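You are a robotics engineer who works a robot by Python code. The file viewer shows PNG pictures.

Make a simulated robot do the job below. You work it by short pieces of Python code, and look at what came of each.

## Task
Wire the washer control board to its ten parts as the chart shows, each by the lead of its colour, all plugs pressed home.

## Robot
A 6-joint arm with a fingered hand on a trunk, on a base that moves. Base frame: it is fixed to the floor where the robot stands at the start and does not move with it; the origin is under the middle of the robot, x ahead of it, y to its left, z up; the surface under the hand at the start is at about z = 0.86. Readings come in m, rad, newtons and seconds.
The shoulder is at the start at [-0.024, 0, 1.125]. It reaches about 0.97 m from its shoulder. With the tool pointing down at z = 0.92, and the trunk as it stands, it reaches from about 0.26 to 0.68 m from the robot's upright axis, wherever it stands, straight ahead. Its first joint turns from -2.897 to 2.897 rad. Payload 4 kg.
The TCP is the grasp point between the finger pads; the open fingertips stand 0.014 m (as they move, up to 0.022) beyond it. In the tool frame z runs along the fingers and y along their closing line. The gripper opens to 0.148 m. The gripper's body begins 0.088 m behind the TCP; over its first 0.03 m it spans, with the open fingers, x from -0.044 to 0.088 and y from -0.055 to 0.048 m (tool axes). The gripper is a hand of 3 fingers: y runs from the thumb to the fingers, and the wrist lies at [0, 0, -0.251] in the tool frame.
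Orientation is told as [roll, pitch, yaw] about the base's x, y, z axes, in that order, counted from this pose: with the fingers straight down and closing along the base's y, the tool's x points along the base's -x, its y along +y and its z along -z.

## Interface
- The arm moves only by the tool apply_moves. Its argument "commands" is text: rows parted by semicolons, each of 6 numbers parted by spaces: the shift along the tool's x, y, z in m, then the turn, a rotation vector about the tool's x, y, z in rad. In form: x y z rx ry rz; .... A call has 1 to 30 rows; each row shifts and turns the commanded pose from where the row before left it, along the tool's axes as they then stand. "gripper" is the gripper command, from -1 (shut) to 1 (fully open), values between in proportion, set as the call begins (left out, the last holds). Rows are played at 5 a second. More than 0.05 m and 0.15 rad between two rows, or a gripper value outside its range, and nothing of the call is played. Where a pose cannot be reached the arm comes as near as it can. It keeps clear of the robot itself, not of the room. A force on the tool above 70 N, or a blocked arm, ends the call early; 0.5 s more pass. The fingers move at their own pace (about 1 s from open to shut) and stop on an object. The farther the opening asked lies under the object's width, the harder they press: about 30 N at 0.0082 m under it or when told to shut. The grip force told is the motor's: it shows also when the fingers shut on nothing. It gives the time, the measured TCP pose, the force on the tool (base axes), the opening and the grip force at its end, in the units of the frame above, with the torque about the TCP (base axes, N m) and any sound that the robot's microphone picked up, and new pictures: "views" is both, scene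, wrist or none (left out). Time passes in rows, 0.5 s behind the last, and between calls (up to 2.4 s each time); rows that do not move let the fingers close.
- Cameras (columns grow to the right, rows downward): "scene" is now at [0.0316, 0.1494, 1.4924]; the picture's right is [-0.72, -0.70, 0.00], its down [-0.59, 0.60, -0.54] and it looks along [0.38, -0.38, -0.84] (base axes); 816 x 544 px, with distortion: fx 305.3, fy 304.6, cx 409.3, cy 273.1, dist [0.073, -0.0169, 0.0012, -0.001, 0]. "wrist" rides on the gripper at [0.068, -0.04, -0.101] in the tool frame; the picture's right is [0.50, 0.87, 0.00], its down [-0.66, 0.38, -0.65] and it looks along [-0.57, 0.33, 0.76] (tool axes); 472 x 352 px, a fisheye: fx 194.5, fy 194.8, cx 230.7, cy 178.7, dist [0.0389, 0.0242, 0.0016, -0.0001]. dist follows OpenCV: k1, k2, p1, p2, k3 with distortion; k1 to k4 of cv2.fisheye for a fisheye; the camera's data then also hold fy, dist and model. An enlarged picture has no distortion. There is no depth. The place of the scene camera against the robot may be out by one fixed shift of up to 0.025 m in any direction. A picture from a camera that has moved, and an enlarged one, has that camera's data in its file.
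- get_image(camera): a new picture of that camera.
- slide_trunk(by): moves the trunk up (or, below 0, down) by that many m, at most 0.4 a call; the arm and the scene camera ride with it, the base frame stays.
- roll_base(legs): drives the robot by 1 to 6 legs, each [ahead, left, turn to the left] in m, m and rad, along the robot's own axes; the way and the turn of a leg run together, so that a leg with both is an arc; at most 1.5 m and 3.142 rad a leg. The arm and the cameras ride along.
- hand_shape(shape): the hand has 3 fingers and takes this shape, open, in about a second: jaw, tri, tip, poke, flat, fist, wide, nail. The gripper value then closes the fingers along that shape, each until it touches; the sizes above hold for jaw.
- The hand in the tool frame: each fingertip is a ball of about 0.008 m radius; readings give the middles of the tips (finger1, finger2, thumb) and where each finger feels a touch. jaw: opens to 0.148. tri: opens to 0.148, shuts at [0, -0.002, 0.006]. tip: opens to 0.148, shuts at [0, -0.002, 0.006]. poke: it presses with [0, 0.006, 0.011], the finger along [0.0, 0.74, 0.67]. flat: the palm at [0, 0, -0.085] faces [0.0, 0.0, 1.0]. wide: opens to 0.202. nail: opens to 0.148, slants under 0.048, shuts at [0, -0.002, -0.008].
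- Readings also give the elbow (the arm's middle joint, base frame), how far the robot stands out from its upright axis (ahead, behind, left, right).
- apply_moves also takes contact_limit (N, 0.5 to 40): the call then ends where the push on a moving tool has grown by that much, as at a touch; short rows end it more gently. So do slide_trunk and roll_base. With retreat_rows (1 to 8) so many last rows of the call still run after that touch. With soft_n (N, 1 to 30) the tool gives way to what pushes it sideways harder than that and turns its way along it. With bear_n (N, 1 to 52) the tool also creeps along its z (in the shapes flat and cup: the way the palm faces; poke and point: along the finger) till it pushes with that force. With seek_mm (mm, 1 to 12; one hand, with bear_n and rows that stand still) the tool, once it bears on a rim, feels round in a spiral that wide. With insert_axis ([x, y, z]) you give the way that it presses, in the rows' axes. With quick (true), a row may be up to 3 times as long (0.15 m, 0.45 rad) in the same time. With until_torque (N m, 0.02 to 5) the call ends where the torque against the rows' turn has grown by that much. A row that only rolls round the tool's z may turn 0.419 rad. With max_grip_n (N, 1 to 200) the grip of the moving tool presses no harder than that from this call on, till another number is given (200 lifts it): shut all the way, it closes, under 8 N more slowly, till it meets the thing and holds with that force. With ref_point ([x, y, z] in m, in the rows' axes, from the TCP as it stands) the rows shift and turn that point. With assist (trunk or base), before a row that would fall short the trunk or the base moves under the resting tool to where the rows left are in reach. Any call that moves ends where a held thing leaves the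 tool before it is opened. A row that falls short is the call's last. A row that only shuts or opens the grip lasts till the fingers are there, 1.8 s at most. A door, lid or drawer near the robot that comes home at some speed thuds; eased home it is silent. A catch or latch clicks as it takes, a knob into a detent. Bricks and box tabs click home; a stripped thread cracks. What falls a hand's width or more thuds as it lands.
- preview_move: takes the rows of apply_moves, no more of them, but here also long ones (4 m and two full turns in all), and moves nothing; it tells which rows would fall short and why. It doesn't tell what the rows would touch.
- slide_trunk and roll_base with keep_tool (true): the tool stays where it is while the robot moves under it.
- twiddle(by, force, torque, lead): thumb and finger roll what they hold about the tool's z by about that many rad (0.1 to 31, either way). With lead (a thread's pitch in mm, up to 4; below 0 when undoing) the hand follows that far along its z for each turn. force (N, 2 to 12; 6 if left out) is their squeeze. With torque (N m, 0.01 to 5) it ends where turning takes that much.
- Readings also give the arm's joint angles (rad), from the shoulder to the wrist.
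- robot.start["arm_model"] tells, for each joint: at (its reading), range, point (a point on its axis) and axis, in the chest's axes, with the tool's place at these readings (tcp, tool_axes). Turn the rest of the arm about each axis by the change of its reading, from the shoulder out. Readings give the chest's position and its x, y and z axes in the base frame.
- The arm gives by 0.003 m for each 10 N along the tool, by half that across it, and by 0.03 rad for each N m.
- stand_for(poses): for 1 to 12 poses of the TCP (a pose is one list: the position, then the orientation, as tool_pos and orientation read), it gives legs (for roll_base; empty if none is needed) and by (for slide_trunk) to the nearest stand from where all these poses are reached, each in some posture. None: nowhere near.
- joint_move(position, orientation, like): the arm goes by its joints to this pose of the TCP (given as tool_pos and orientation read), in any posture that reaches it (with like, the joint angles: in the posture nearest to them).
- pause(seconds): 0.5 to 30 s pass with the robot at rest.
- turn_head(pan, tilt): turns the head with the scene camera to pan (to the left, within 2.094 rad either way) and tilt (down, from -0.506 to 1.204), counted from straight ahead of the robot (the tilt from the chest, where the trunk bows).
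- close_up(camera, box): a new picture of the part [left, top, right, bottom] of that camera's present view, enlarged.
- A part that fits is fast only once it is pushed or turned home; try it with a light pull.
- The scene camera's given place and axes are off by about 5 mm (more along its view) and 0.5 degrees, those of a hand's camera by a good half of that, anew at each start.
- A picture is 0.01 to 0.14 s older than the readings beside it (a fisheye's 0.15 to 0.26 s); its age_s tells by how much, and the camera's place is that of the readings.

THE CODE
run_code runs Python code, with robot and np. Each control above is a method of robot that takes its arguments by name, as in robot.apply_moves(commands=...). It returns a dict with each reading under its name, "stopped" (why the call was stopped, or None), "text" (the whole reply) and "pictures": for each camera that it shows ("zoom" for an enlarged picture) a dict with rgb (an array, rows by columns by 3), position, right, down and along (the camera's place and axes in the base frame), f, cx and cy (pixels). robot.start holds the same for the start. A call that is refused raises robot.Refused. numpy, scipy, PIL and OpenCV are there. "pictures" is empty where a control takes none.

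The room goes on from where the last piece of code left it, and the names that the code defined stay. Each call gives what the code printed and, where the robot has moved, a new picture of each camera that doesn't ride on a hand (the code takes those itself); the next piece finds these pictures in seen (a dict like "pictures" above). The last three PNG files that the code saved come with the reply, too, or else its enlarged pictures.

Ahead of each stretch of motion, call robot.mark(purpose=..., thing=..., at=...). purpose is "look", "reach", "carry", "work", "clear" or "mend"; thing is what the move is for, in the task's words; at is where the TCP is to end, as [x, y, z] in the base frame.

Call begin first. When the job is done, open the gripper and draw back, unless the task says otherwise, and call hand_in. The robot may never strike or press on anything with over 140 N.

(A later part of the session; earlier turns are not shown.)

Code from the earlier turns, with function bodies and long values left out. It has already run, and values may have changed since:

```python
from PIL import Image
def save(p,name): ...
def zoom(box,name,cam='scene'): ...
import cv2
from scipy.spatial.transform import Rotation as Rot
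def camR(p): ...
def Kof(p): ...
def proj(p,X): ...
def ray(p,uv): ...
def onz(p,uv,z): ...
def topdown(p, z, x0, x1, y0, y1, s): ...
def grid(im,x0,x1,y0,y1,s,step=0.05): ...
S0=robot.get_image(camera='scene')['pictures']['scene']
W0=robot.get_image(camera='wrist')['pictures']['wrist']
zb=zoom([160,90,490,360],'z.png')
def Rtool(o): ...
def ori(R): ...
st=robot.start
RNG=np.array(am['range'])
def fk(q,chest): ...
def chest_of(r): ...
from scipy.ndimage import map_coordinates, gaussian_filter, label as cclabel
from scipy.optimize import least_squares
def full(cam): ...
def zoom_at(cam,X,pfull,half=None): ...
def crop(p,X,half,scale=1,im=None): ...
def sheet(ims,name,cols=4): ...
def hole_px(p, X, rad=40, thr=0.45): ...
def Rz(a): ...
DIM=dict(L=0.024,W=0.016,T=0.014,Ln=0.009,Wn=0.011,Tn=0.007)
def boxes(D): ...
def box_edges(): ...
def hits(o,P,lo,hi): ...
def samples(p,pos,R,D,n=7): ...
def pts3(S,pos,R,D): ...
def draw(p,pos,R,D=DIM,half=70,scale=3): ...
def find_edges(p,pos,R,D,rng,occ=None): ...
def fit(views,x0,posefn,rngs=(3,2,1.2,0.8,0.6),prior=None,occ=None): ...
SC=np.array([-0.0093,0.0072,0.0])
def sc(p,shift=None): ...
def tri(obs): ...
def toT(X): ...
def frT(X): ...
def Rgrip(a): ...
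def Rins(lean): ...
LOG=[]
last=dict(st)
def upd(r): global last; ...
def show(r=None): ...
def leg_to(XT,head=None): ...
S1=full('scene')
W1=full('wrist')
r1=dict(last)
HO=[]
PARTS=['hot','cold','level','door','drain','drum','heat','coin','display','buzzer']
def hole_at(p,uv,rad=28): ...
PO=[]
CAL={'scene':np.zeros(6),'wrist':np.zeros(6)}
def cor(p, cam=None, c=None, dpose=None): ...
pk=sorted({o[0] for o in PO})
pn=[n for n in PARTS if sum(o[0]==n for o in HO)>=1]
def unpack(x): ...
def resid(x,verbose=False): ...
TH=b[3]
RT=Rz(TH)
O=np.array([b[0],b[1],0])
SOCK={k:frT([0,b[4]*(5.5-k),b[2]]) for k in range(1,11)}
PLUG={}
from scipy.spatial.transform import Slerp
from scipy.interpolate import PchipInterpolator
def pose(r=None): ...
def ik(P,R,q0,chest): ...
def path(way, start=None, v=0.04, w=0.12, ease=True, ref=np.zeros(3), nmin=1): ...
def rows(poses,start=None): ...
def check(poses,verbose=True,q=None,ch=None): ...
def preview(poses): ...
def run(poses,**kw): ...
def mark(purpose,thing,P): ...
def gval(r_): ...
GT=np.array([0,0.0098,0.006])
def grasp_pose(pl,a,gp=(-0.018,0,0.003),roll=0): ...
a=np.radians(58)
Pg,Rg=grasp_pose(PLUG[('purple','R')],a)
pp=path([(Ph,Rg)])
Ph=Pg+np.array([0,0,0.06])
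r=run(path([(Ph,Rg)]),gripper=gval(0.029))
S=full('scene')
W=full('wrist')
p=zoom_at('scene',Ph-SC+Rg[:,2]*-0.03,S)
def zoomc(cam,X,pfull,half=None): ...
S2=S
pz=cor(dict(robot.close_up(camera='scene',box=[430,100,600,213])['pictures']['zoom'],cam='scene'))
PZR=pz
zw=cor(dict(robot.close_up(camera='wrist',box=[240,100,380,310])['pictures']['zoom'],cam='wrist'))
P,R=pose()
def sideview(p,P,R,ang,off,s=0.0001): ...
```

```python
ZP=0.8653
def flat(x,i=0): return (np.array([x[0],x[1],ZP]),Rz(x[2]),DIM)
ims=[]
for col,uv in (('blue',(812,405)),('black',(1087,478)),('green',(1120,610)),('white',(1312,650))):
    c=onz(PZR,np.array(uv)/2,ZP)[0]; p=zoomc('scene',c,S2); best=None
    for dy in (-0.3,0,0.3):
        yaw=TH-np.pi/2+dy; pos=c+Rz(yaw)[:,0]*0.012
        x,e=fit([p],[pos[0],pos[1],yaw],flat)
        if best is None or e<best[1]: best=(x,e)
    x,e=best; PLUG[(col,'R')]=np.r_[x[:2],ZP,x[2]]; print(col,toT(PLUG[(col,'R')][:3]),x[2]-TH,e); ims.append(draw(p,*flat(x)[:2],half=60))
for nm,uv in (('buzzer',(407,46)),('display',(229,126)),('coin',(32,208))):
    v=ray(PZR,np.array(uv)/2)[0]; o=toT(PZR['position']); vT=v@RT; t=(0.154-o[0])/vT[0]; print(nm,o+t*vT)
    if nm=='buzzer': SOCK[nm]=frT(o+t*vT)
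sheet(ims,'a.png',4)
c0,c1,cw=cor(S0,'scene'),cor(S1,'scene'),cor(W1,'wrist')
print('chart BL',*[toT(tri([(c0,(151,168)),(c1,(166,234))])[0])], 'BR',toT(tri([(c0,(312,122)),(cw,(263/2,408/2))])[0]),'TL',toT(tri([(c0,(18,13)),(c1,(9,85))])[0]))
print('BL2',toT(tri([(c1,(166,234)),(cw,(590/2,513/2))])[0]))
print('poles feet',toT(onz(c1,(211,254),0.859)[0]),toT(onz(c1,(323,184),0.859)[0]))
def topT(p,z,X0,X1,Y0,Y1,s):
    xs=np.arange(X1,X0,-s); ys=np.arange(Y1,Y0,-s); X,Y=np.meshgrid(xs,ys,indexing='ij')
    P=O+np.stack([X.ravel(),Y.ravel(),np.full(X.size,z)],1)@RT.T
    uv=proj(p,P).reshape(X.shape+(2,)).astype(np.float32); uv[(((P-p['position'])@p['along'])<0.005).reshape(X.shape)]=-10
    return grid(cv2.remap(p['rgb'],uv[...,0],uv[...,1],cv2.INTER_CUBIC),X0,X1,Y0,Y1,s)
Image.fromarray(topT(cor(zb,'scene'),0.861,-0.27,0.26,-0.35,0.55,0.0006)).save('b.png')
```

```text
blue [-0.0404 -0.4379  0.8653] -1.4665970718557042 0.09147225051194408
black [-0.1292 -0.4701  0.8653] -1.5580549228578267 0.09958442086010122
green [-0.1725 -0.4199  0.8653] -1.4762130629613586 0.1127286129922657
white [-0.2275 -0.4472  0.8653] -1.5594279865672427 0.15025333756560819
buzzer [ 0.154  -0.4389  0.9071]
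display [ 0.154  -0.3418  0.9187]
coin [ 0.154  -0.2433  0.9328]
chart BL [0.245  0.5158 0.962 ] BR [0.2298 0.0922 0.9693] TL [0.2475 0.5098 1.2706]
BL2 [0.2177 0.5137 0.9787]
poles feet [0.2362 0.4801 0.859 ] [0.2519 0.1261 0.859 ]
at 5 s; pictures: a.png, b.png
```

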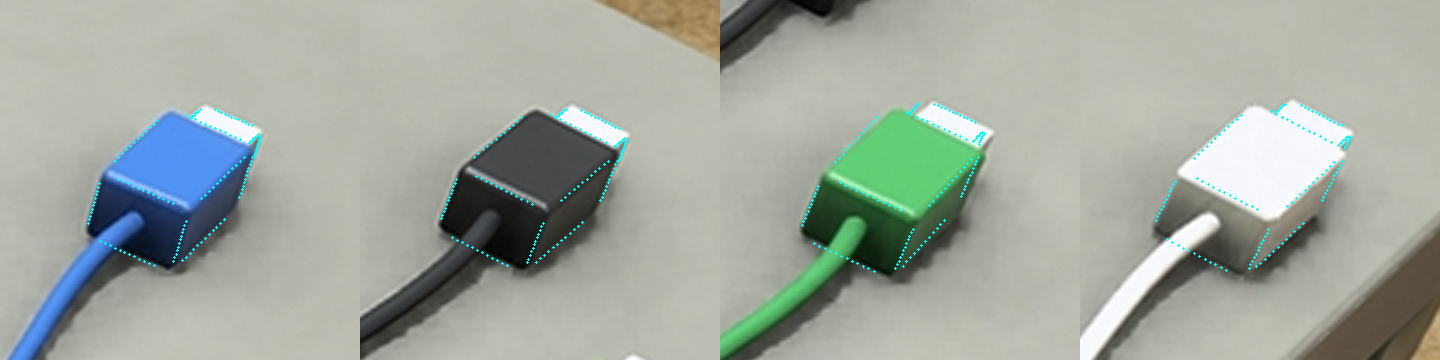

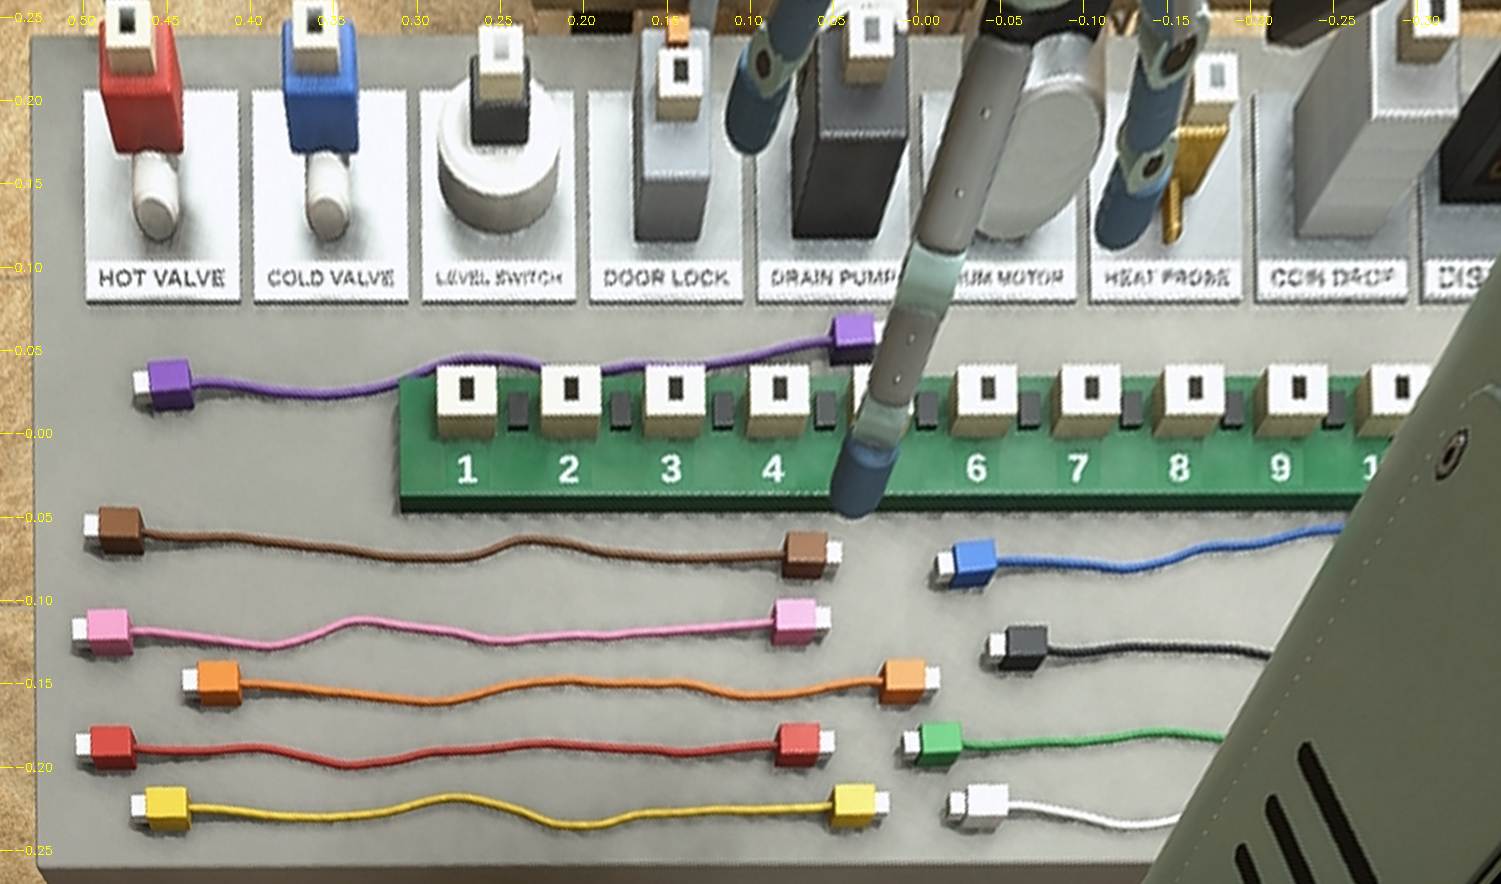

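```python
from scipy.optimize import brentq
LK=(0.0516,0.0338,0.0227); FB=np.array([0.036,-0.091]); FANG=np.radians([30,150,-90])
def finger2d(r_,z=0.006):
    d=np.array([r_,z])-FB
    def ch(f): 
        an=np.array([0,-f,-1.55*f]); return np.cumsum(np.c_[np.sin(an),np.cos(an)]*np.array(LK)[:,None],0)
    f=brentq(lambda f:np.linalg.norm(ch(f)[-1])-min(np.linalg.norm(d),sum(LK)-1e-5),0,1.5); c=ch(f)
    da=np.arctan2(*d)-np.arctan2(*c[-1]); M=np.array([[np.cos(da),np.sin(da)],[-np.sin(da),np.cos(da)]])
    return np.r_[[FB],FB+c@M.T]
def hand_balls(rs):
    out=[]
    for an,r_ in zip(FANG,rs):
        J=finger2d(r_)
        for i,(ra,rb,n) in enumerate(((0.0105,0.0105,10),(0.009,0.009,8),(0.0098,0.0088,8))):
            for t in np.linspace(0,1,n):
                q=J[i]*(1-t)+J[i+1]*t; out.append([q[0]*np.cos(an),q[0]*np.sin(an),q[1],ra*(1-t)+rb*t])
    return np.array(out)
def tips_r(r=None):
    t=np.array((r or last)['fingertips']); return np.hypot(t[:,0],t[:,1])
def occ_fn(P,R,rs,grow=0.001):
    B=hand_balls(rs); C=P+B[:,:3]@R.T
    def occ(p,X):
        o=p['position']; d=X-o; Ln=np.linalg.norm(d,axis=1); d=d/Ln[:,None]
        t=np.clip((C-o)@d.T,0,Ln[None]); dist=np.linalg.norm(o+t[...,None]*d[None]-C[:,None],axis=2)
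        return (dist<B[:,3:4]+grow).any(0)
    return occ
CAMT=np.array([0.068,-0.04,-0.101])
ROLL={'R':0.0,'L':np.radians(-120)}
a=np.radians(55)
pl=PLUG[('purple','L')]; Pg,Rg=grasp_pose(pl,a,roll=ROLL['L']); n=Rz(pl[3])[:,0]
for back in (0,0.015,0.03,0.045):
    o=[]
    for up in (0,0.015,0.025,0.04):
        P=Pg-n*back+[0,0,up]; p={'position':P+Rg@CAMT}; S_=samples(p,pl[:3],Rz(pl[3]),DIM); o.append(round(1-occ_fn(P,Rg,[0.024]*3)(p,pts3(S_,pl[:3],Rz(pl[3]),DIM)).mean(),2))
    print(back,o)
Ph=Pg-n*0.025+[0,0,0.022]
P0,R0=pose(); mid=Slerp([0,1],Rot.from_matrix([R0,Rg]))(0.5).as_matrix()
pp=path([(frT([0.02,0.24,0.985]),mid),(Ph,Rg)]); check(pp); preview(pp)
for P,R in pp[::2]:
    B=hand_balls([0.024]*3); C=P+B[:,:3]@R.T; print(toT(P).round(3),'low %.3f'%(C[:,2]-B[:,3]).min(),'cam',toT(P+R@CAMT).round(3))
```

```text
0 [np.float64(0.94), np.float64(0.7), np.float64(0.46), np.float64(0.26)]
0.015 [np.float64(0.99), np.float64(0.8), np.float64(0.69), np.float64(0.41)]
0.03 [np.float64(0.93), np.float64(0.98), np.float64(0.84), np.float64(0.63)]
0.045 [np.float64(0.97), np.float64(1.0), np.float64(1.0), np.float64(0.92)]
n 21 ikerr 0.0000 max dq [0.01 0.04 0.   0.04 0.16 0.03 0.09] end q [ 0.17  0.78  0.    1.7   1.09  1.16 -1.53] min|q6| 1.02
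preview: every row is in reach
fingertips at the last pose, as now bent (base frame): [[0.713, 0.13, 0.922], [0.732, 0.101, 0.887], [0.683, 0.112, 0.887]]
[0.049 0.054 0.943] low 0.921 cam [-0.023  0.112  1.032]
[0.041 0.09  0.959] low 0.938 cam [-0.024  0.141  1.058]
[0.034 0.132 0.973] low 0.951 cam [-0.024  0.171  1.08 ]
[0.028 0.172 0.98 ] low 0.959 cam [-0.025  0.198  1.094]
[0.023 0.211 0.984] low 0.963 cam [-0.026  0.222  1.102]
[0.019 0.249 0.985] low 0.964 cam [-0.029  0.245  1.104]
[0.017 0.287 0.978] low 0.957 cam [-0.031  0.267  1.095]
[0.017 0.324 0.965] low 0.943 cam [-0.034  0.289  1.077]
[0.019 0.361 0.944] low 0.923 cam [-0.036  0.313  1.049]
[0.023 0.396 0.918] low 0.896 cam [-0.039  0.337  1.014]
[0.025 0.416 0.902] low 0.880 cam [-0.04   0.352  0.992]
at 5 s; pictures: scene
```

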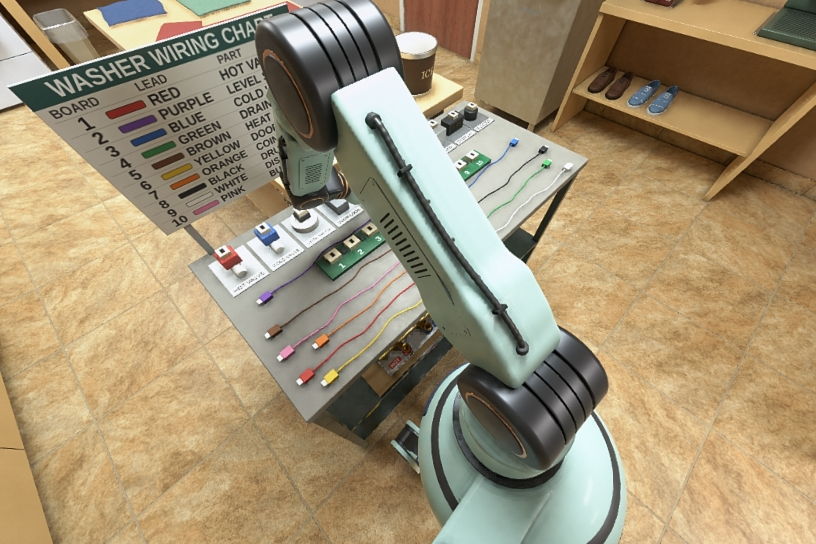

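```python
Ph=Pg-n*0.028+[0,0,0.02]
mark('reach','purple lead, left plug',Pg)
r=run(path([(frT([0.02,0.24,0.985]),mid),(Ph,Rg)]),gripper=gval(0.0245))
print(np.array(r['tool_pos'])-Ph, Rot.from_matrix(pose()[1]@Rg.T).as_rotvec(), r['chest position'])
S=full('scene');W=full('wrist')
Image.fromarray(W['rgb']).resize((944,704),Image.LANCZOS).save('a.png')
P,R=pose(); occ=occ_fn(P,R,tips_r())
pw=zoomc('wrist',pl[:3]-n*0.01,W,45); ps=zoomc('scene',pl[:3]-n*0.02,S)
xw,e=fit([pw],pl[[0,1,3]],flat,rngs=(4,3,2,1.2,0.8),occ=occ); print('wrist',xw-pl[[0,1,3]],e)
xs,e=fit([ps],pl[[0,1,3]],flat,rngs=(4,3,2,1.2,0.8),occ=occ); print('scene',xs-pl[[0,1,3]],e)
x4,e=fit([pw],np.r_[xw,ZP],lambda x,i:(np.array([x[0],x[1],x[3]]),Rz(x[2]),DIM),rngs=(1.2,0.8),occ=occ); print('wrist free z',x4-pl[[0,1,3,2]],e)
def tipdraw(p,P,R,im=None):
    im=p['rgb'].copy() if im is None else im
    for t in np.array(last['fingertips']):
        X=P+R@t; v=X-p['position']; v/=np.linalg.norm(v); e1=np.cross(v,[0.3,0.5,0.8]); e1/=np.linalg.norm(e1); e2=np.cross(v,e1)
        an=np.linspace(0,2*np.pi,40)[:,None]
        for u in proj(p,X+0.008*(np.cos(an)*e1+np.sin(an)*e2)): cv2.circle(im,(int(round(u[0])),int(round(u[1]))),1,(255,0,0),-1)
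    return im
sheet([draw(pw,*flat(xw)[:2],half=200,scale=2,),cv2.resize(tipdraw(pw,P,R),(800,800))],'b.png',2)
Image.fromarray(tipdraw(ps,P,R)).resize((1632,1088),Image.LANCZOS).save('c.png')
```

```text
t 9.5 stop None T [0.0261 0.4137 0.8999] F [-0.1, -0.2, -0.4] M [-0.01, 0.02, -0.01] gap 0.0324 gf 0.0
    {'fingertips': [[0.0204, 0.0124, 0.0063], [-0.0214, 0.0124, 0.0058], [0.0, -0.0248, 0.005]], 'joint angles': [0.173, 0.785, 0.0, 1.698, 1.091, 1.164, -1.532], "joints allow a turn about the tool's z of": [4.538, -1.396]}
[0.001  0.0009 0.0001] [ 0.0007  0.0014 -0.0035] [0.1554, 0.134, 1.1293]
wrist [-0.0034 -0.0011 -0.022 ] 0.07173115125151358
scene [0.0011 0.0021 0.0177] 0.1600024212024273
wrist free z [-0.0027 -0.0005 -0.0152 -0.0009] 0.07205984629828575
at 10 s; pictures: scene, a.png, b.png, c.png
```

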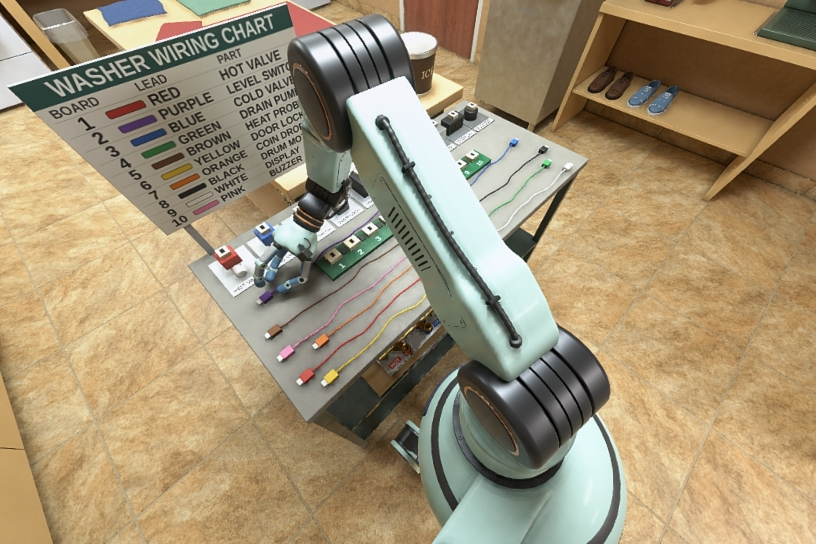

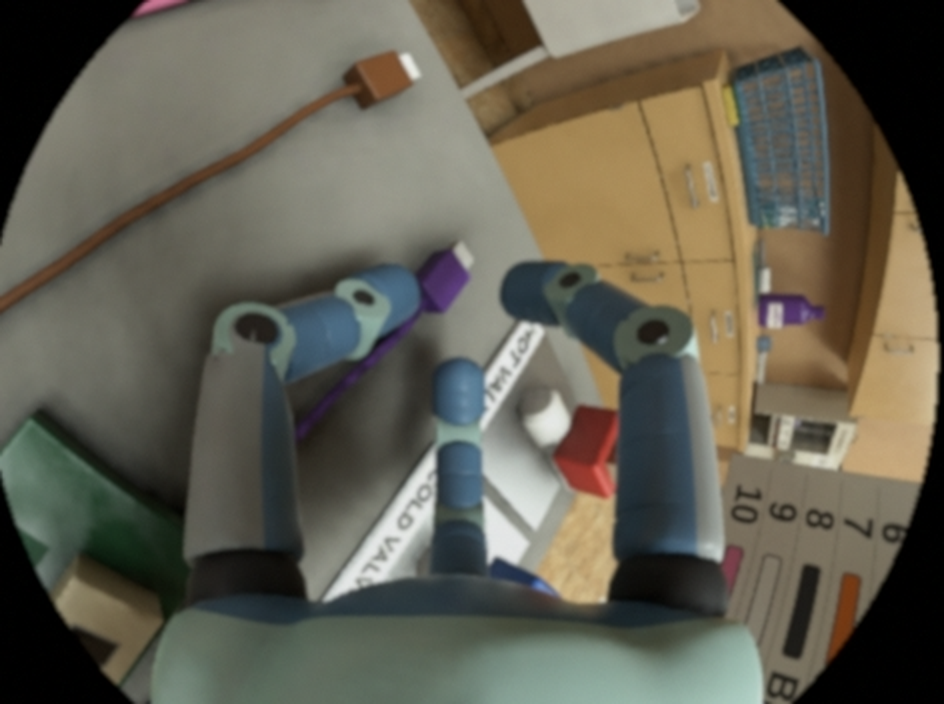

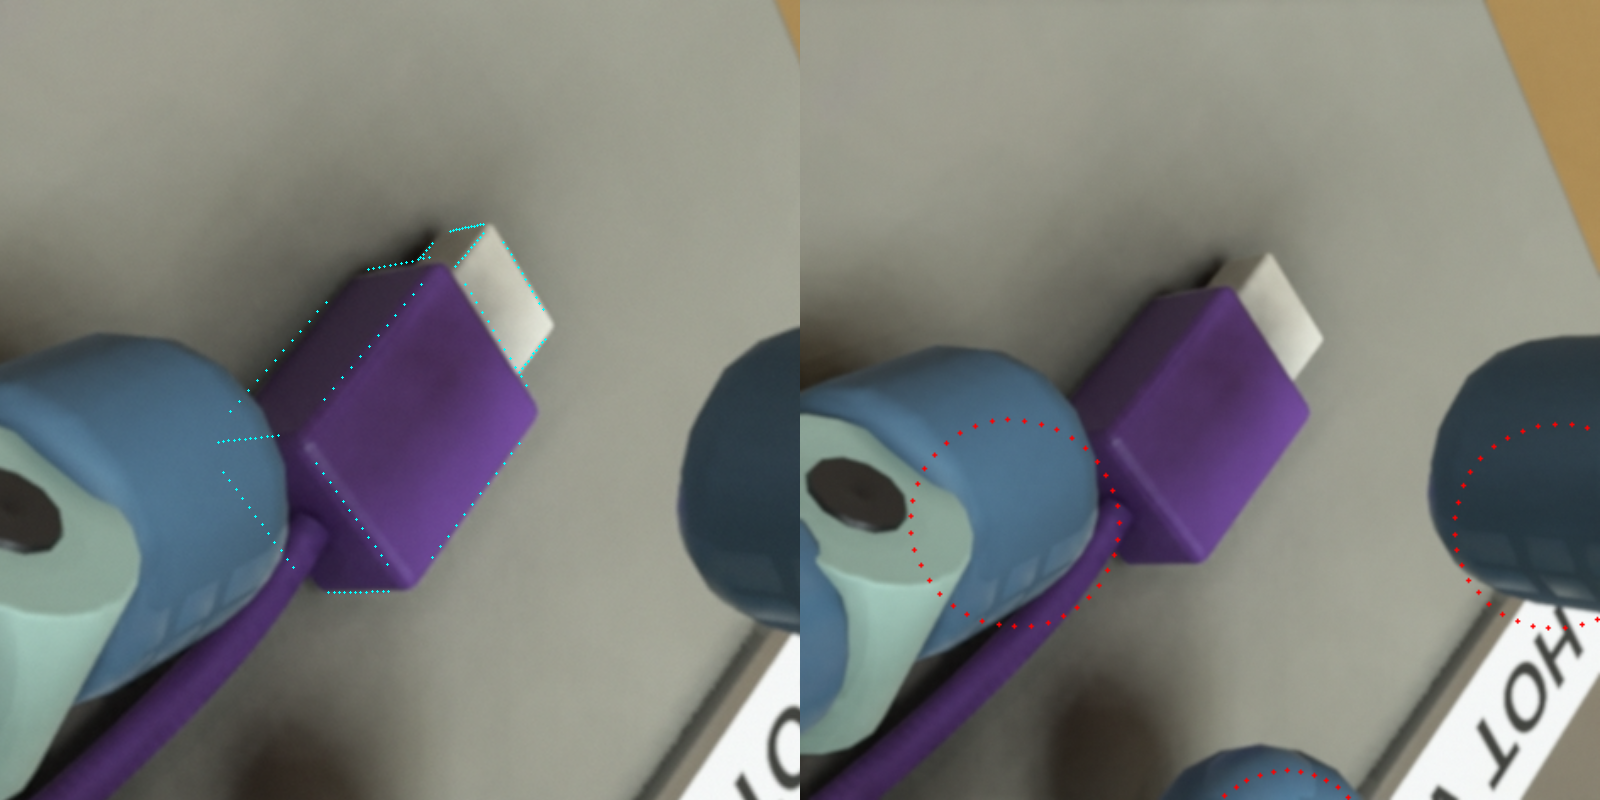

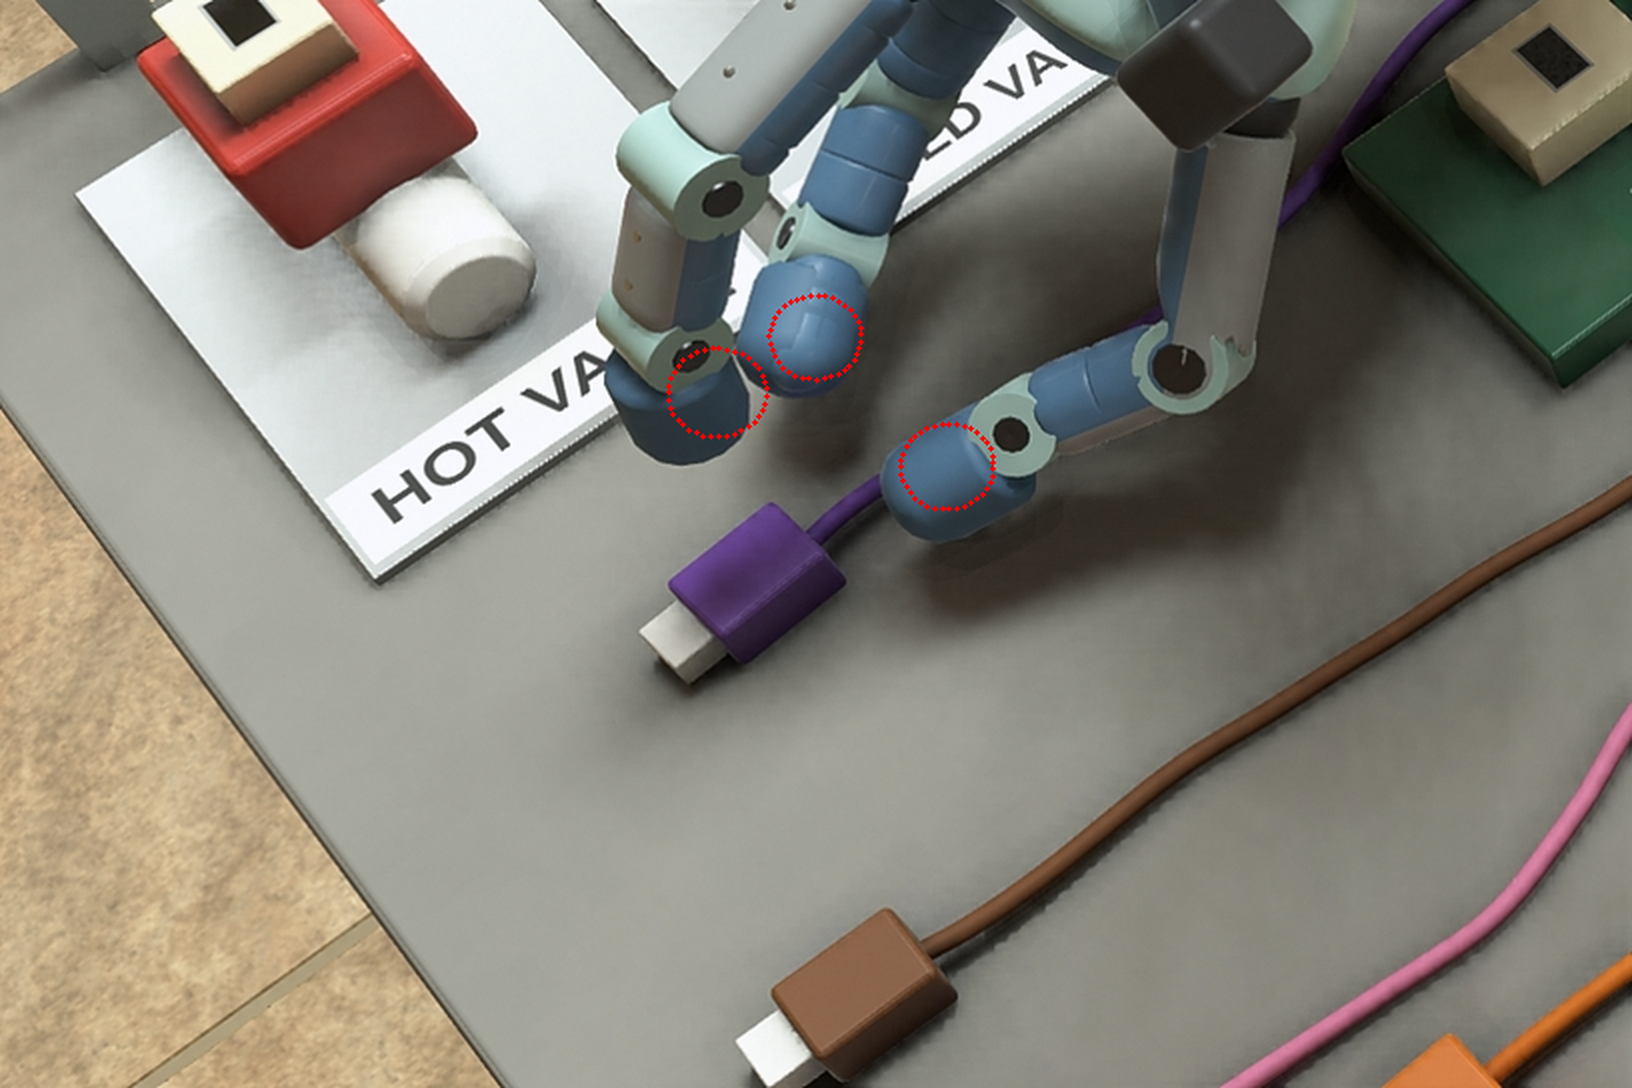

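```python
def rawzoom(box,cam='wrist'):
    p=robot.close_up(camera=cam,box=box)['pictures']['zoom']; p['cam']=cam; return p
def toolcam(p,P,R):
    q=dict(p); q['position']=R.T@(p['position']-P)
    for k in('right','down','along'): q[k]=R.T@p[k]
    return q
def blob(p,uv,rad=60):
    u,v=uv; g=p['rgb'].astype(float).mean(2); l,t=int(max(u-rad,0)),int(max(v-rad,0)); s=g[t:int(v+rad),l:int(u+rad)]
    lo=np.median(g[int(v)-3:int(v)+4,int(u)-3:int(u)+4]); m=(s<lo+22).astype(np.uint8); m=cv2.morphologyEx(m,cv2.MORPH_CLOSE,np.ones((7,7)))
    lab,n=cclabel(m); ys,xs=np.nonzero(lab==lab[int(v)-t,int(u)-l]); return np.array([xs.mean()+l,ys.mean()+t]),len(xs)
CAPS={};ims=[]
for nm,(u,v) in dict(tK=(127,164),tD=(182,149),fD=(285,140),fK=(327,166)).items():
    p=rawzoom([u-40,v-40,u+40,v+40]); g=proj(p,W['position']+ray(W,(u,v))[0]*0.08)[0]; c,nn=blob(p,g,90); CAPS[nm]=(toolcam(p,P,R),c); print(nm,c,nn)
    im=p['rgb'].copy(); cv2.circle(im,tuple(int(k) for k in c),2,(255,0,0),-1); ims.append(im)
pf2=rawzoom([174,175,284,290]); ims.append(pf2['rgb'])
pb=rawzoom([0,230,110,340]); ims.append(pb['rgb'])
sheet(ims,'a.png',3)
print(toolcam(W,P,R)['position'],toolcam(W0,np.array(st['tool_pos']),Rtool(st['orientation']))['position'],toolcam(W1,*pose(r1))['position'])
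print(camR(toolcam(W,P,R)),camR(toolcam(W1,*pose(r1))),sep='\n')
W3=W; r3=dict(last); pw3=pw
```

```text
tK [273.5759 246.2412] 7003
tD [253.957 248.962] 1975
fD [214.3976 255.6626] 1962
fK [203.7275 243.1567] 4282
[ 0.0687 -0.0404 -0.101 ] [ 0.0673 -0.0383 -0.1012] [ 0.069  -0.0389 -0.1011]
[[ 0.5009 -0.6549 -0.5657]
 [ 0.8654  0.38    0.3265]
 [ 0.0011 -0.6532  0.7572]]
[[ 0.4998 -0.6565 -0.5648]
 [ 0.8661  0.378   0.327 ]
 [-0.0012 -0.6527  0.7576]]
at 10 s; pictures: a.png
```

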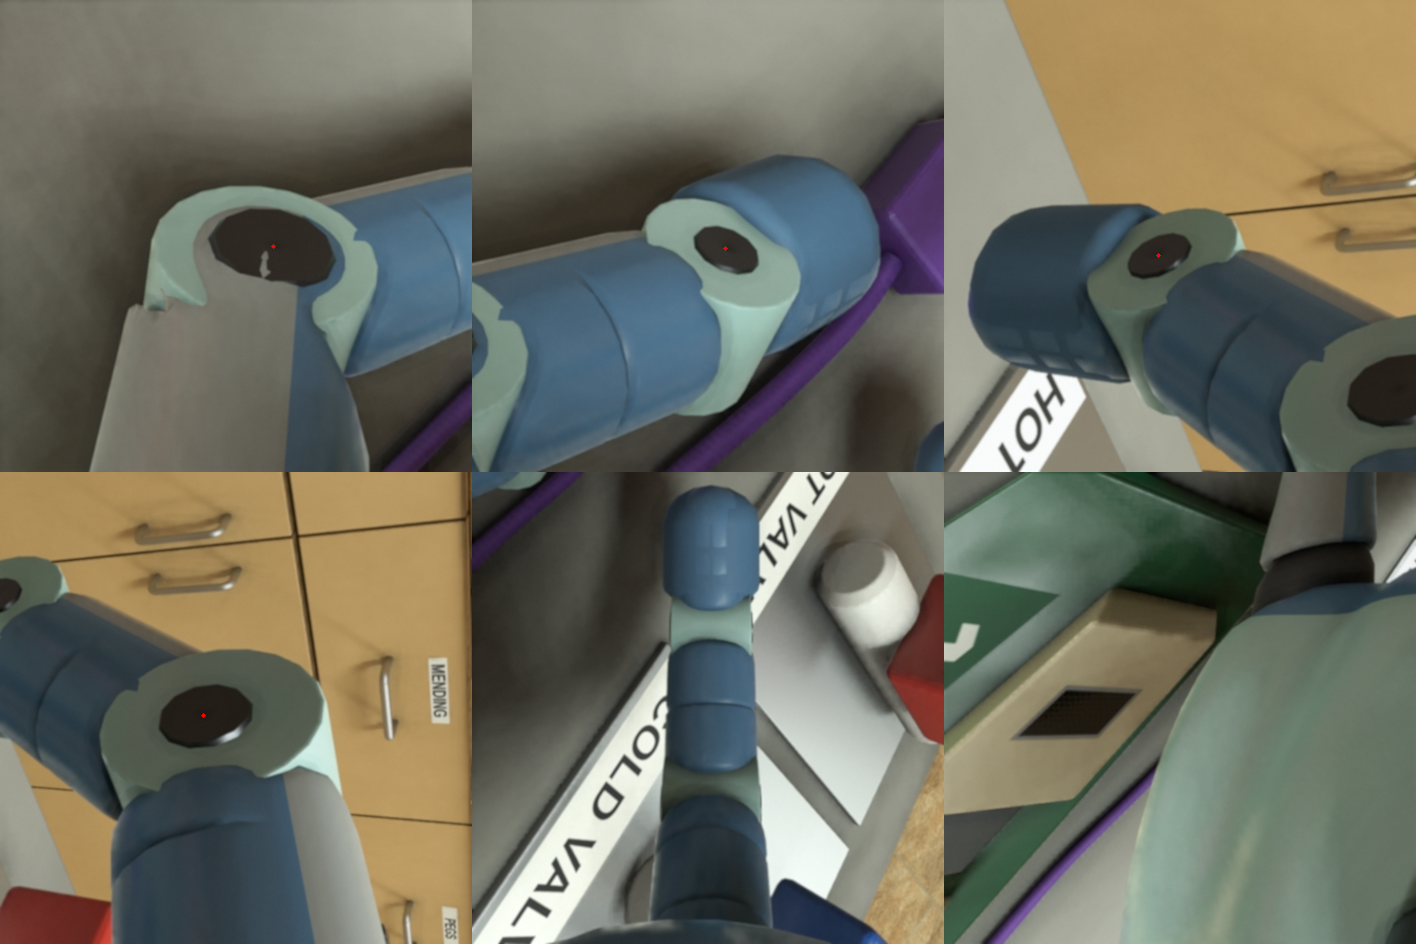

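```python
for s_ in (S1,S2,S): print(s_['position'],s_['right'],s_['along'])
for l in LOG: print(l['robot x, y, heading'],l['chest position'],l['chest axes'][0],l['tool_pos'],l['orientation'])
for l,w in ((st,W0),(r1,W1),(LOG[1],None),(r3,W3)):
    Pf,Rf,_=fk(l['joint angles'],chest_of(l)); P_,R_=pose(l); print('fk-read',Pf-P_,Rot.from_matrix(Rf@R_.T).as_rotvec())
    if w is not None: print('   cam in fk tool',toolcam(w,Pf,Rf)['position'],'in read tool',toolcam(w,P_,R_)['position'])
print(robot.preview_move(commands='0 0 0 0 0 0')['text'])
w=full('wrist'); print(w['position'],W3['position'])
```

```text
[0.2761 0.257  1.4924] [-0.8681 -0.4963  0.0004] [ 0.2661 -0.4661 -0.8437]
[0.276  0.2569 1.4924] [-0.8682 -0.4962  0.    ] [ 0.2663 -0.466  -0.8438]
[0.2761 0.2569 1.4924] [-0.8682 -0.4962  0.    ] [ 0.2662 -0.466  -0.8438]
[0.2079, 0.1218, -0.254] [0.1553, 0.1341, 1.1293] [0.9592, -0.2498, -0.1325] [0.5858, -0.1188, 1.1022] [-0.001, -0.001, -0.255]
[0.2082, 0.122, -0.254] [0.1553, 0.134, 1.1293] [0.9592, -0.2499, -0.1322] [0.6349, -0.2532, 0.939] [-1.013, 0.0, -0.191]
[0.2082, 0.122, -0.254] [0.1554, 0.134, 1.1293] [0.9592, -0.2499, -0.1323] [0.7086, 0.1073, 0.8999] [0.619, 0.79, -1.004]
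fk-read [0.0003 0.0004 0.0002] [-0.001  -0.0016  0.0027]
   cam in fk tool [ 0.0675 -0.0386 -0.1011] in read tool [ 0.0673 -0.0383 -0.1012]
fk-read [-0.0001 -0.0001 -0.0007] [-0.0001  0.0008  0.0019]
   cam in fk tool [ 0.069  -0.0386 -0.1018] in read tool [ 0.069  -0.0389 -0.1011]
fk-read [0.0002 0.0015 0.0005] [ 0.0018  0.0012 -0.0015]
fk-read [-0.0003 -0.0001  0.0001] [-0.0007 -0.0007 -0.0005]
   cam in fk tool [ 0.0684 -0.04   -0.1009] in read tool [ 0.0687 -0.0404 -0.101 ]
every row is in reach
fingertips at the last pose, as now bent (base frame): [[0.712, 0.125, 0.917], [0.728, 0.101, 0.887], [0.687, 0.11, 0.887]]
[0.6279 0.0637 0.9901] [0.6279 0.0637 0.9901]
at 10 s; pictures: scene
```

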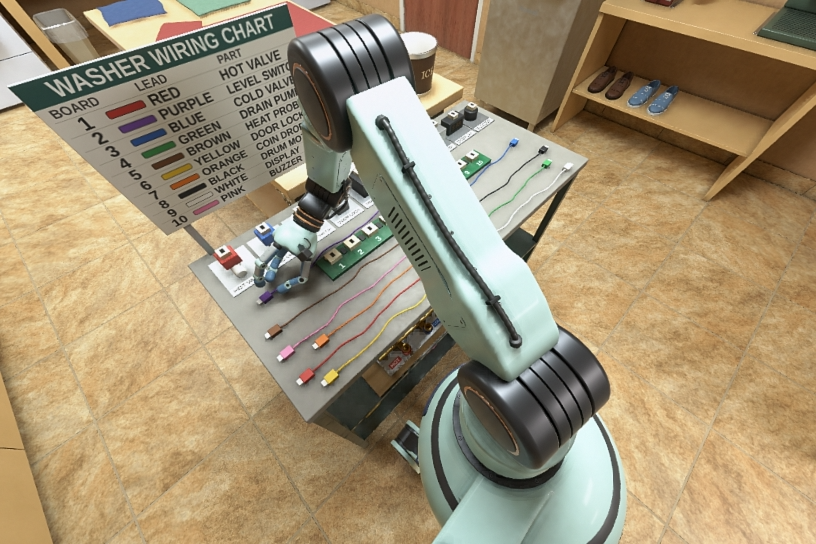

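```python
TC=[toolcam(W0,*pose(st)),toolcam(W1,*pose(r1)),toolcam(W3,*pose(r3))]
TCp=np.mean([t['position'] for t in TC],0); TCR=Rot.from_matrix([camR(t) for t in TC]).mean().as_matrix(); print(TCp,TCR)
def uncor(p,cam):
    c=CAL[cam]; R=camR(p)@Rot.from_rotvec(c[3:]).as_matrix().T; q=dict(p); q['position']=p['position']-R@c[:3]; q['right'],q['down'],q['along']=R.T; return q
OB=[(o[0],o[1],o[2],o[3],o[4]) for o in HO+PO]
zwr=uncor(zw,'wrist')
for k,uv in ((5,(366,92)),(3,(850,622))):
    u=hole_at(zwr,np.array(uv)/2,60); print(k,u); OB.append((k,'wrist',2,zwr,u))
u=hole_at(pb,(1076-944,712-472),90); print(u); OB.append((1,'wrist',3,pb,u))
OB.append((('purple','L'),'wrist',3,uncor(pw3,'wrist'),proj(pw3,np.r_[x4[:2],x4[3]])[0]))
pbr=zoomc('wrist',PLUG[('brown','L')][:3],W3,45); xb,e=fit([pbr],PLUG[('brown','L')][[0,1,3]],flat,rngs=(5,4,3,2,1.2,0.8)); print(xb-PLUG[('brown','L')][[0,1,3]],e)
OB.append((('brown','L'),'wrist',3,uncor(pbr,'wrist'),proj(pbr,np.r_[xb[:2],ZP])[0]))
psr=uncor(ps,'scene'); SCAP={}
for nm,uv in dict(fK=(723,199),tK=(1177,368),tD=(1011,434)).items(): SCAP[nm]=blob(psr,np.array(uv)/2,25)[0]
SCAP['fD']=np.array([690,356])/2; print(SCAP)
for nm,uv in (('buzzer',(407,46)),('display',(229,126)),('coin',(32,208)),(10,(417,511)),(9,(296,598))):
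    u=hole_at(PZR,np.array(uv)/2,18)
    if u is not None and nm!='buzzer': OB.append((nm,'scene',1,uncor(PZR,'scene'),u))
def capX(h,nm):
    r_,z_,off={'fD':h[[0,1,2]],'tD':h[[0,1,2]],'fK':h[[3,4,5]],'tK':h[[3,4,6]]}[nm]
    an=FANG[0] if nm[0]=='f' else FANG[2]; sg=1 if nm[0]=='f' else -1
    return np.array([r_*np.cos(an)+sg*off*np.sin(an),r_*np.sin(an)-sg*off*np.cos(an),z_])
P3,R3=pose(r3); TOOLV={0:pose(st),1:pose(r1),2:pose(LOG[1]),3:pose(r3)}
def camT(c): return TCp+TCR@c[:3],TCR@Rot.from_rotvec(c[3:]).as_matrix()
def setcam(p,pos,R):
    q=dict(p); q['position']=pos; q['right'],q['down'],q['along']=R.T; return q
LRAY=[ray(setcam(o[3],np.zeros(3),np.eye(3)),o[4])[0] for o in OB]
def resid2(x,verbose=False):
    b=x[12:17];zp=x[17];dp=x[18:21];h=x[21:28];vn=x[28:52].reshape(4,6);parts=x[52:52+3*len(pn)].reshape(-1,3);pl_=x[52+3*len(pn):].reshape(-1,2); o=[]
    cp,cR=camT(x[6:12]); WV={}; TV={}
    for v,(P,R) in TOOLV.items():
        R=Rot.from_rotvec(vn[v,3:]).as_matrix()@R; P=P+vn[v,:3]; WV[v]=(P+R@cp,R@cR); TV[v]=(P,R)
    SV={}
    for v,s_ in ((0,S0),(1,S1)):
        q=cor(s_,'scene',x[:6],dp if v==0 else None); SV[v]=(q['position'],camR(q))
    def e_(X,C,l,sg): 
        v=C[1]@l; d=X-C[0]; return (d-v*(d@v))/sg
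    for (nm,c,vid,p,u),l in zip(OB,LRAY):
        if isinstance(nm,int): X=b[:3]+Rz(b[3])[:,1]*b[4]*(5.5-nm)
        elif isinstance(nm,str): X=parts[pn.index(nm)]
        else: X=np.r_[pl_[pk.index(nm)],zp]
        e=e_(X,(SV if c=='scene' else WV)[vid],l,0.0003 if isinstance(nm,tuple) else 0.0002); o.append(e)
        if verbose and np.linalg.norm(e)>2.5: print(nm,c,vid,np.linalg.norm(e).round(1))
    for nm,(p,u) in CAPS.items():
        X=capX(h,nm); l=ray(setcam(p,np.zeros(3),np.eye(3)),u)[0]; e1=e_(X,(cp,cR),l,0.0002)
        l=ray(setcam(psr,np.zeros(3),np.eye(3)),SCAP[nm])[0]; e2=e_(TV[3][0]+TV[3][1]@X,SV[1],l,0.0003); o+=[e1,e2]
        if verbose: print(nm,np.linalg.norm(e1),np.linalg.norm(e2))
    for u,dist in (((239,73),0.14),((241,330),0.125)):
        l=ray(setcam(pf2,np.zeros(3),np.eye(3)),u)[0]; X=cp+cR@l*dist; o.append([(X[0]*0.5+X[1]*0.8660254)/0.0003])
    o+=[x[:3]/0.015,x[3:6]/0.009,x[6:9]/0.003,x[9:12]/0.005,dp/[0.001,0.001,0.003],(vn/[0.0006,0.0006,0.0006,0.002,0.002,0.002]).ravel(),[(b[4]-0.06)/0.0002],(h-h0)/[0.003,0.004,0.001,0.003,0.004,0.001,0.001]]
    T=np.array([toT(p) for p in parts]); o+=[(T[:,0]-T[:,0].mean())/0.002,(T[:,1]-[0.45-0.1*PARTS.index(n) for n in pn])/0.002]
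    return np.concatenate(o)
J=finger2d(0.0245); h0=np.r_[J[2],0.008,J[1],0.009,0.0095]
x0=np.r_[CAL['scene'],CAL['wrist'],O[:2],0.886,TH,0.06,ZP,np.zeros(3),h0,np.zeros(24),np.concatenate([SOCK[n] for n in pn]),np.concatenate([PLUG[k][:2] for k in pk])]
s=least_squares(resid2,x0,loss='soft_l1',x_scale=1e-3,max_nfev=25); xx=s.x; resid2(xx,True)
sd=np.sqrt(np.diag(np.linalg.inv(s.jac.T@s.jac)))
print('cal',xx[:6],xx[6:12],'\nsd',sd[:18]);print(xx[12:21],xx[21:28],h0,xx[28:52].reshape(4,6),np.sqrt(np.mean(s.fun**2)),sep='\n')
```

```text
[ 0.0683 -0.0392 -0.1011] [[ 0.5008 -0.6554 -0.5654]
 [ 0.8656  0.3791  0.3272]
 [-0.0001 -0.6533  0.7571]]
5 [182.225   44.9269]
3 [425.2051 312.3152]
[135.6243 240.5068]
[-0.0008 -0.0013  0.0055] 0.09285263531260637
{'fK': array([361.2519,  98.9925]), 'tK': array([588.7347, 183.5584]), 'tD': array([506.609 , 215.5677]), 'fD': array([345., 178.])}
tK 3.795820704379806 5.87549908219693
tD 6.597083475144982 3.937936897931223
fD 27.214686289293905 16.94111580995304
fK 6.777829854116812 5.7513919899748895
cal [ 0.0144  0.0124 -0.0129  0.0023 -0.0079  0.0029] [ 0.0005 -0.0005 -0.0038 -0.0043 -0.0009 -0.002 ] 
sd [0.0015 0.0012 0.0017 0.0012 0.0012 0.0016 0.0004 0.0007 0.0013 0.0018 0.0019 0.0021 0.001  0.0007 0.0013 0.0018 0.0001 0.0013]
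[ 0.5734 -0.2862  0.8868 -0.2668  0.0602  0.8668  0.0016  0.0038  0.0001]
[ 0.0366 -0.0118  0.0072  0.0548 -0.0416  0.0102  0.0093]
[ 0.04   -0.0106  0.008   0.0523 -0.042   0.009   0.0095]
[[ 0.0004  0.0007 -0.0006  0.0007 -0.0004  0.0003]
 [-0.0009 -0.0007 -0.001   0.0021 -0.     -0.0003]
 [ 0.0013  0.0008  0.0006  0.0007 -0.0002 -0.001 ]
 [-0.0001  0.      0.001  -0.0074 -0.0003  0.0095]]
1.8634605334508965
at 10 s; pictures: 191_zoom.png
```

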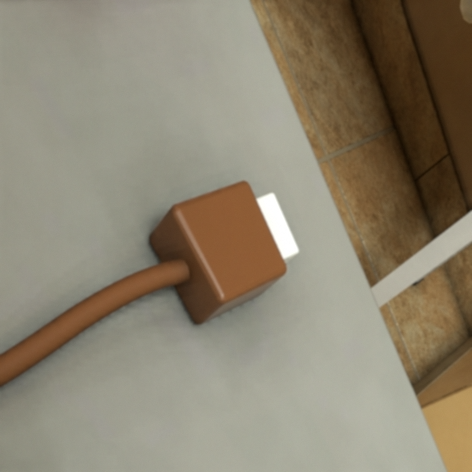

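```python
import inspect
def capX(h,nm):
    r_,z_,off={'fD':h[[0,1,2]],'tD':h[[7,8,2]],'fK':h[[3,4,5]],'tK':h[[9,10,6]]}[nm]
    an=FANG[0] if nm[0]=='f' else FANG[2]; sg=1 if nm[0]=='f' else -1
    return np.array([r_*np.cos(an)+sg*off*np.sin(an),r_*np.sin(an)-sg*off*np.cos(an),z_])
CAPL={nm:ray(setcam(p,np.zeros(3),np.eye(3)),u)[0] for nm,(p,u) in CAPS.items()}; SCL={nm:ray(setcam(psr,np.zeros(3),np.eye(3)),u)[0] for nm,u in SCAP.items()}
def resid2(x,verbose=False):
    b=x[12:17];zp=x[17];dp=x[18:21];h=x[21:32];vn=x[32:56].reshape(4,6);parts=x[56:56+3*len(pn)].reshape(-1,3);pl_=x[56+3*len(pn):].reshape(-1,2); o=[]
    cp,cR=camT(x[6:12]); WV={}; TV={}
    for v,(P,R) in TOOLV.items():
        R=Rot.from_rotvec(vn[v,3:]).as_matrix()@R; P=P+vn[v,:3]; WV[v]=(P+R@cp,R@cR); TV[v]=(P,R)
    SV={}
    for v,s_ in ((0,S0),(1,S1)):
        q=cor(s_,'scene',x[:6],dp if v==0 else None); SV[v]=(q['position'],camR(q))
    def e_(X,C,l,sg): 
        v=C[1]@l; d=X-C[0]; return (d-v*(d@v))/sg
    eb=Rz(b[3])[:,1]
    for (nm,c,vid,p,u),l in zip(OB,LRAY):
        if isinstance(nm,int): X=b[:3]+eb*b[4]*(5.5-nm)
        elif isinstance(nm,str): X=parts[pn.index(nm)]
        else: X=np.r_[pl_[pk.index(nm)],zp]
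        e=e_(X,(SV if c=='scene' else WV)[vid],l,0.0004 if isinstance(nm,tuple) else 0.0003); o.append(e)
        if verbose and np.linalg.norm(e)>2.5: print(nm,c,vid,np.linalg.norm(e).round(1))
    for nm in CAPS:
        X=capX(h,nm); e1=e_(X,(cp,cR),CAPL[nm],0.0002); e2=e_(TV[3][0]+TV[3][1]@X,SV[1],SCL[nm],0.0003); o+=[e1,e2]
        if verbose: print(nm,np.linalg.norm(e1),np.linalg.norm(e2))
    for u,dist in (((239,73),0.14),((241,330),0.125)):
        l=ray(setcam(pf2,np.zeros(3),np.eye(3)),u)[0]; X=cp+cR@l*dist; o.append([(X[0]*0.5+X[1]*0.8660254)/0.0003])
    o+=[x[:3]/0.015,x[3:6]/0.009,x[6:9]/0.003,x[9:12]/0.005,dp/[0.001,0.001,0.003],(vn/[0.0006,0.0006,0.0006,0.002,0.002,0.002]).ravel(),[(b[4]-0.06)/0.0002],(h-h0)/[0.004,0.005,0.001,0.004,0.005,0.001,0.001,0.006,0.008,0.006,0.008]]
    T=np.array([toT(p) for p in parts]); o+=[(T[:,0]-T[:,0].mean())/0.002,(T[:,1]-[0.45-0.1*PARTS.index(n) for n in pn])/0.002]
    return np.concatenate(o)
h0=np.r_[J[2],0.008,J[1],0.009,0.0095,J[2],J[1]]
x0=np.r_[CAL['scene'],CAL['wrist'],O[:2],0.886,TH,0.06,ZP,np.zeros(3),h0,np.zeros(24),np.concatenate([SOCK[n] for n in pn]),np.concatenate([PLUG[k][:2] for k in pk])]
s=least_squares(resid2,x0,x_scale=1e-3,max_nfev=25); xx=s.x; resid2(xx,True)
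sd=np.sqrt(np.diag(np.linalg.inv(s.jac.T@s.jac)))
print('cal',xx[:6],xx[6:12],'\nsd',sd[:18]);print(xx[12:21],xx[21:32],h0,xx[32:56].reshape(4,6),np.sqrt(np.mean(s.fun**2)),sep='\n')
```

```text
1 wrist 3 4.4
tK 1.514858576450691 2.158889726248867
tD 0.7360828728726408 0.7585324417676346
fD 0.8552559522341954 1.7894898826923131
fK 1.1523825397072134 1.8869854719152763
cal [ 0.0143  0.0111 -0.013   0.001  -0.0079  0.0033] [ 0.0005 -0.0003 -0.0033 -0.0043 -0.0016 -0.0026] 
sd [0.0012 0.0012 0.0012 0.0014 0.0011 0.0013 0.0003 0.0005 0.0007 0.0016 0.0016 0.0016 0.0006 0.0004 0.0007 0.0015 0.0001 0.0008]
[ 0.5736 -0.2864  0.8867 -0.2672  0.0602  0.8667  0.0014  0.0033  0.0009]
[ 0.0409 -0.0089  0.0085  0.0531 -0.0418  0.0098  0.0085  0.0353 -0.0139  0.0552 -0.0409]
[ 0.04   -0.0106  0.008   0.0523 -0.042   0.009   0.0095  0.04   -0.0106  0.0523 -0.042 ]
[[ 0.0003  0.0004 -0.0005  0.0015 -0.0001 -0.0002]
 [-0.0009 -0.0009 -0.0008  0.0031  0.0008 -0.0009]
 [ 0.0011  0.0008  0.0005  0.001  -0.0005 -0.0013]
 [ 0.      0.0002  0.0007 -0.0062  0.0003  0.0049]]
0.5593172831711611
at 10 s; pictures: none, as the robot has not moved
```

```python
CAL['scene']=xx[:6].copy(); CAL['wrist']=xx[6:12].copy(); b=xx[12:17]; ZP=float(xx[17]); TH=b[3];RT=Rz(TH);O=np.array([b[0],b[1],0])
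for k in range(1,11): SOCK[k]=frT([0,0.06*(5.5-k),b[2]])
for n_,p in zip(pn,xx[56:56+3*len(pn)].reshape(-1,3)): SOCK[n_]=p.copy(); print(n_,toT(p))
for k,p in zip(pk,xx[56+3*len(pn):].reshape(-1,2)): PLUG[k][:3]=np.r_[p,ZP]
CP,CR=camT(CAL['wrist']); print(CP,CR)
def wfull():
    P,R=pose(); return dict(setcam(full('wrist'),P+R@CP,R@CR),cam='wrist')
def wzoom(X,half=42):
    P,R=pose(); pf=setcam(W0,P+R@CP,R@CR); return setcam(zoom_at('wrist',X,pf,half),P+R@CP,R@CR)
def szoom(X,half=None): return zoomc('scene',X,full('scene'),half)
def look_plug(pl,name='a.png',rngs=(4,3,2,1.2,0.8,0.6),sz=0.0008,zfix=None):
    P,R=pose(); occ=occ_fn(P,R,tips_r(),0.002); n=Rz(pl[3])[:,0]; z0=ZP if zfix is None else zfix
    pw=wzoom(pl[:3]-n*0.008)
    f4=lambda x,i:(np.array(x[:3]),Rz(x[3]),DIM)
    x,e=fit([pw],np.r_[pl[:2],z0,pl[3]],f4,rngs=rngs,occ=occ,prior=lambda x:np.array([(x[2]-z0)/sz*0.3]))
    Image.fromarray(draw(pw,x[:3],Rz(x[3]),half=170,scale=2)).save(name); print('plug moved by',(x[:3]-pl[:3])@RT,round(x[3]-pl[3],3),'fit',round(e,3)); return x
pl=look_plug(PLUG[('purple','L')]); print(toT(pl[:3]),pl[3]-TH)
```

```text
hot [0.1538 0.4517 0.9279]
cold [0.1534 0.3513 0.9281]
level [0.1533 0.2509 0.918 ]
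door [0.1532 0.1507 0.9092]
drain [0.1532 0.0504 0.9252]
drum [ 0.1524 -0.0492  0.9642]
heat [ 0.1523 -0.1496  0.9077]
coin [ 0.1527 -0.25    0.9335]
display [ 0.1524 -0.3499  0.9196]
[ 0.0706 -0.0399 -0.1034] [[ 0.5015 -0.6517 -0.569 ]
 [ 0.8651  0.3799  0.3275]
 [ 0.0028 -0.6565  0.7543]]
plug moved by [-0.0003 -0.0005  0.    ] -0.01 fit 0.071
[0.0225 0.4574 0.8667] 1.6101994772943895
at 10 s; pictures: a.png
```

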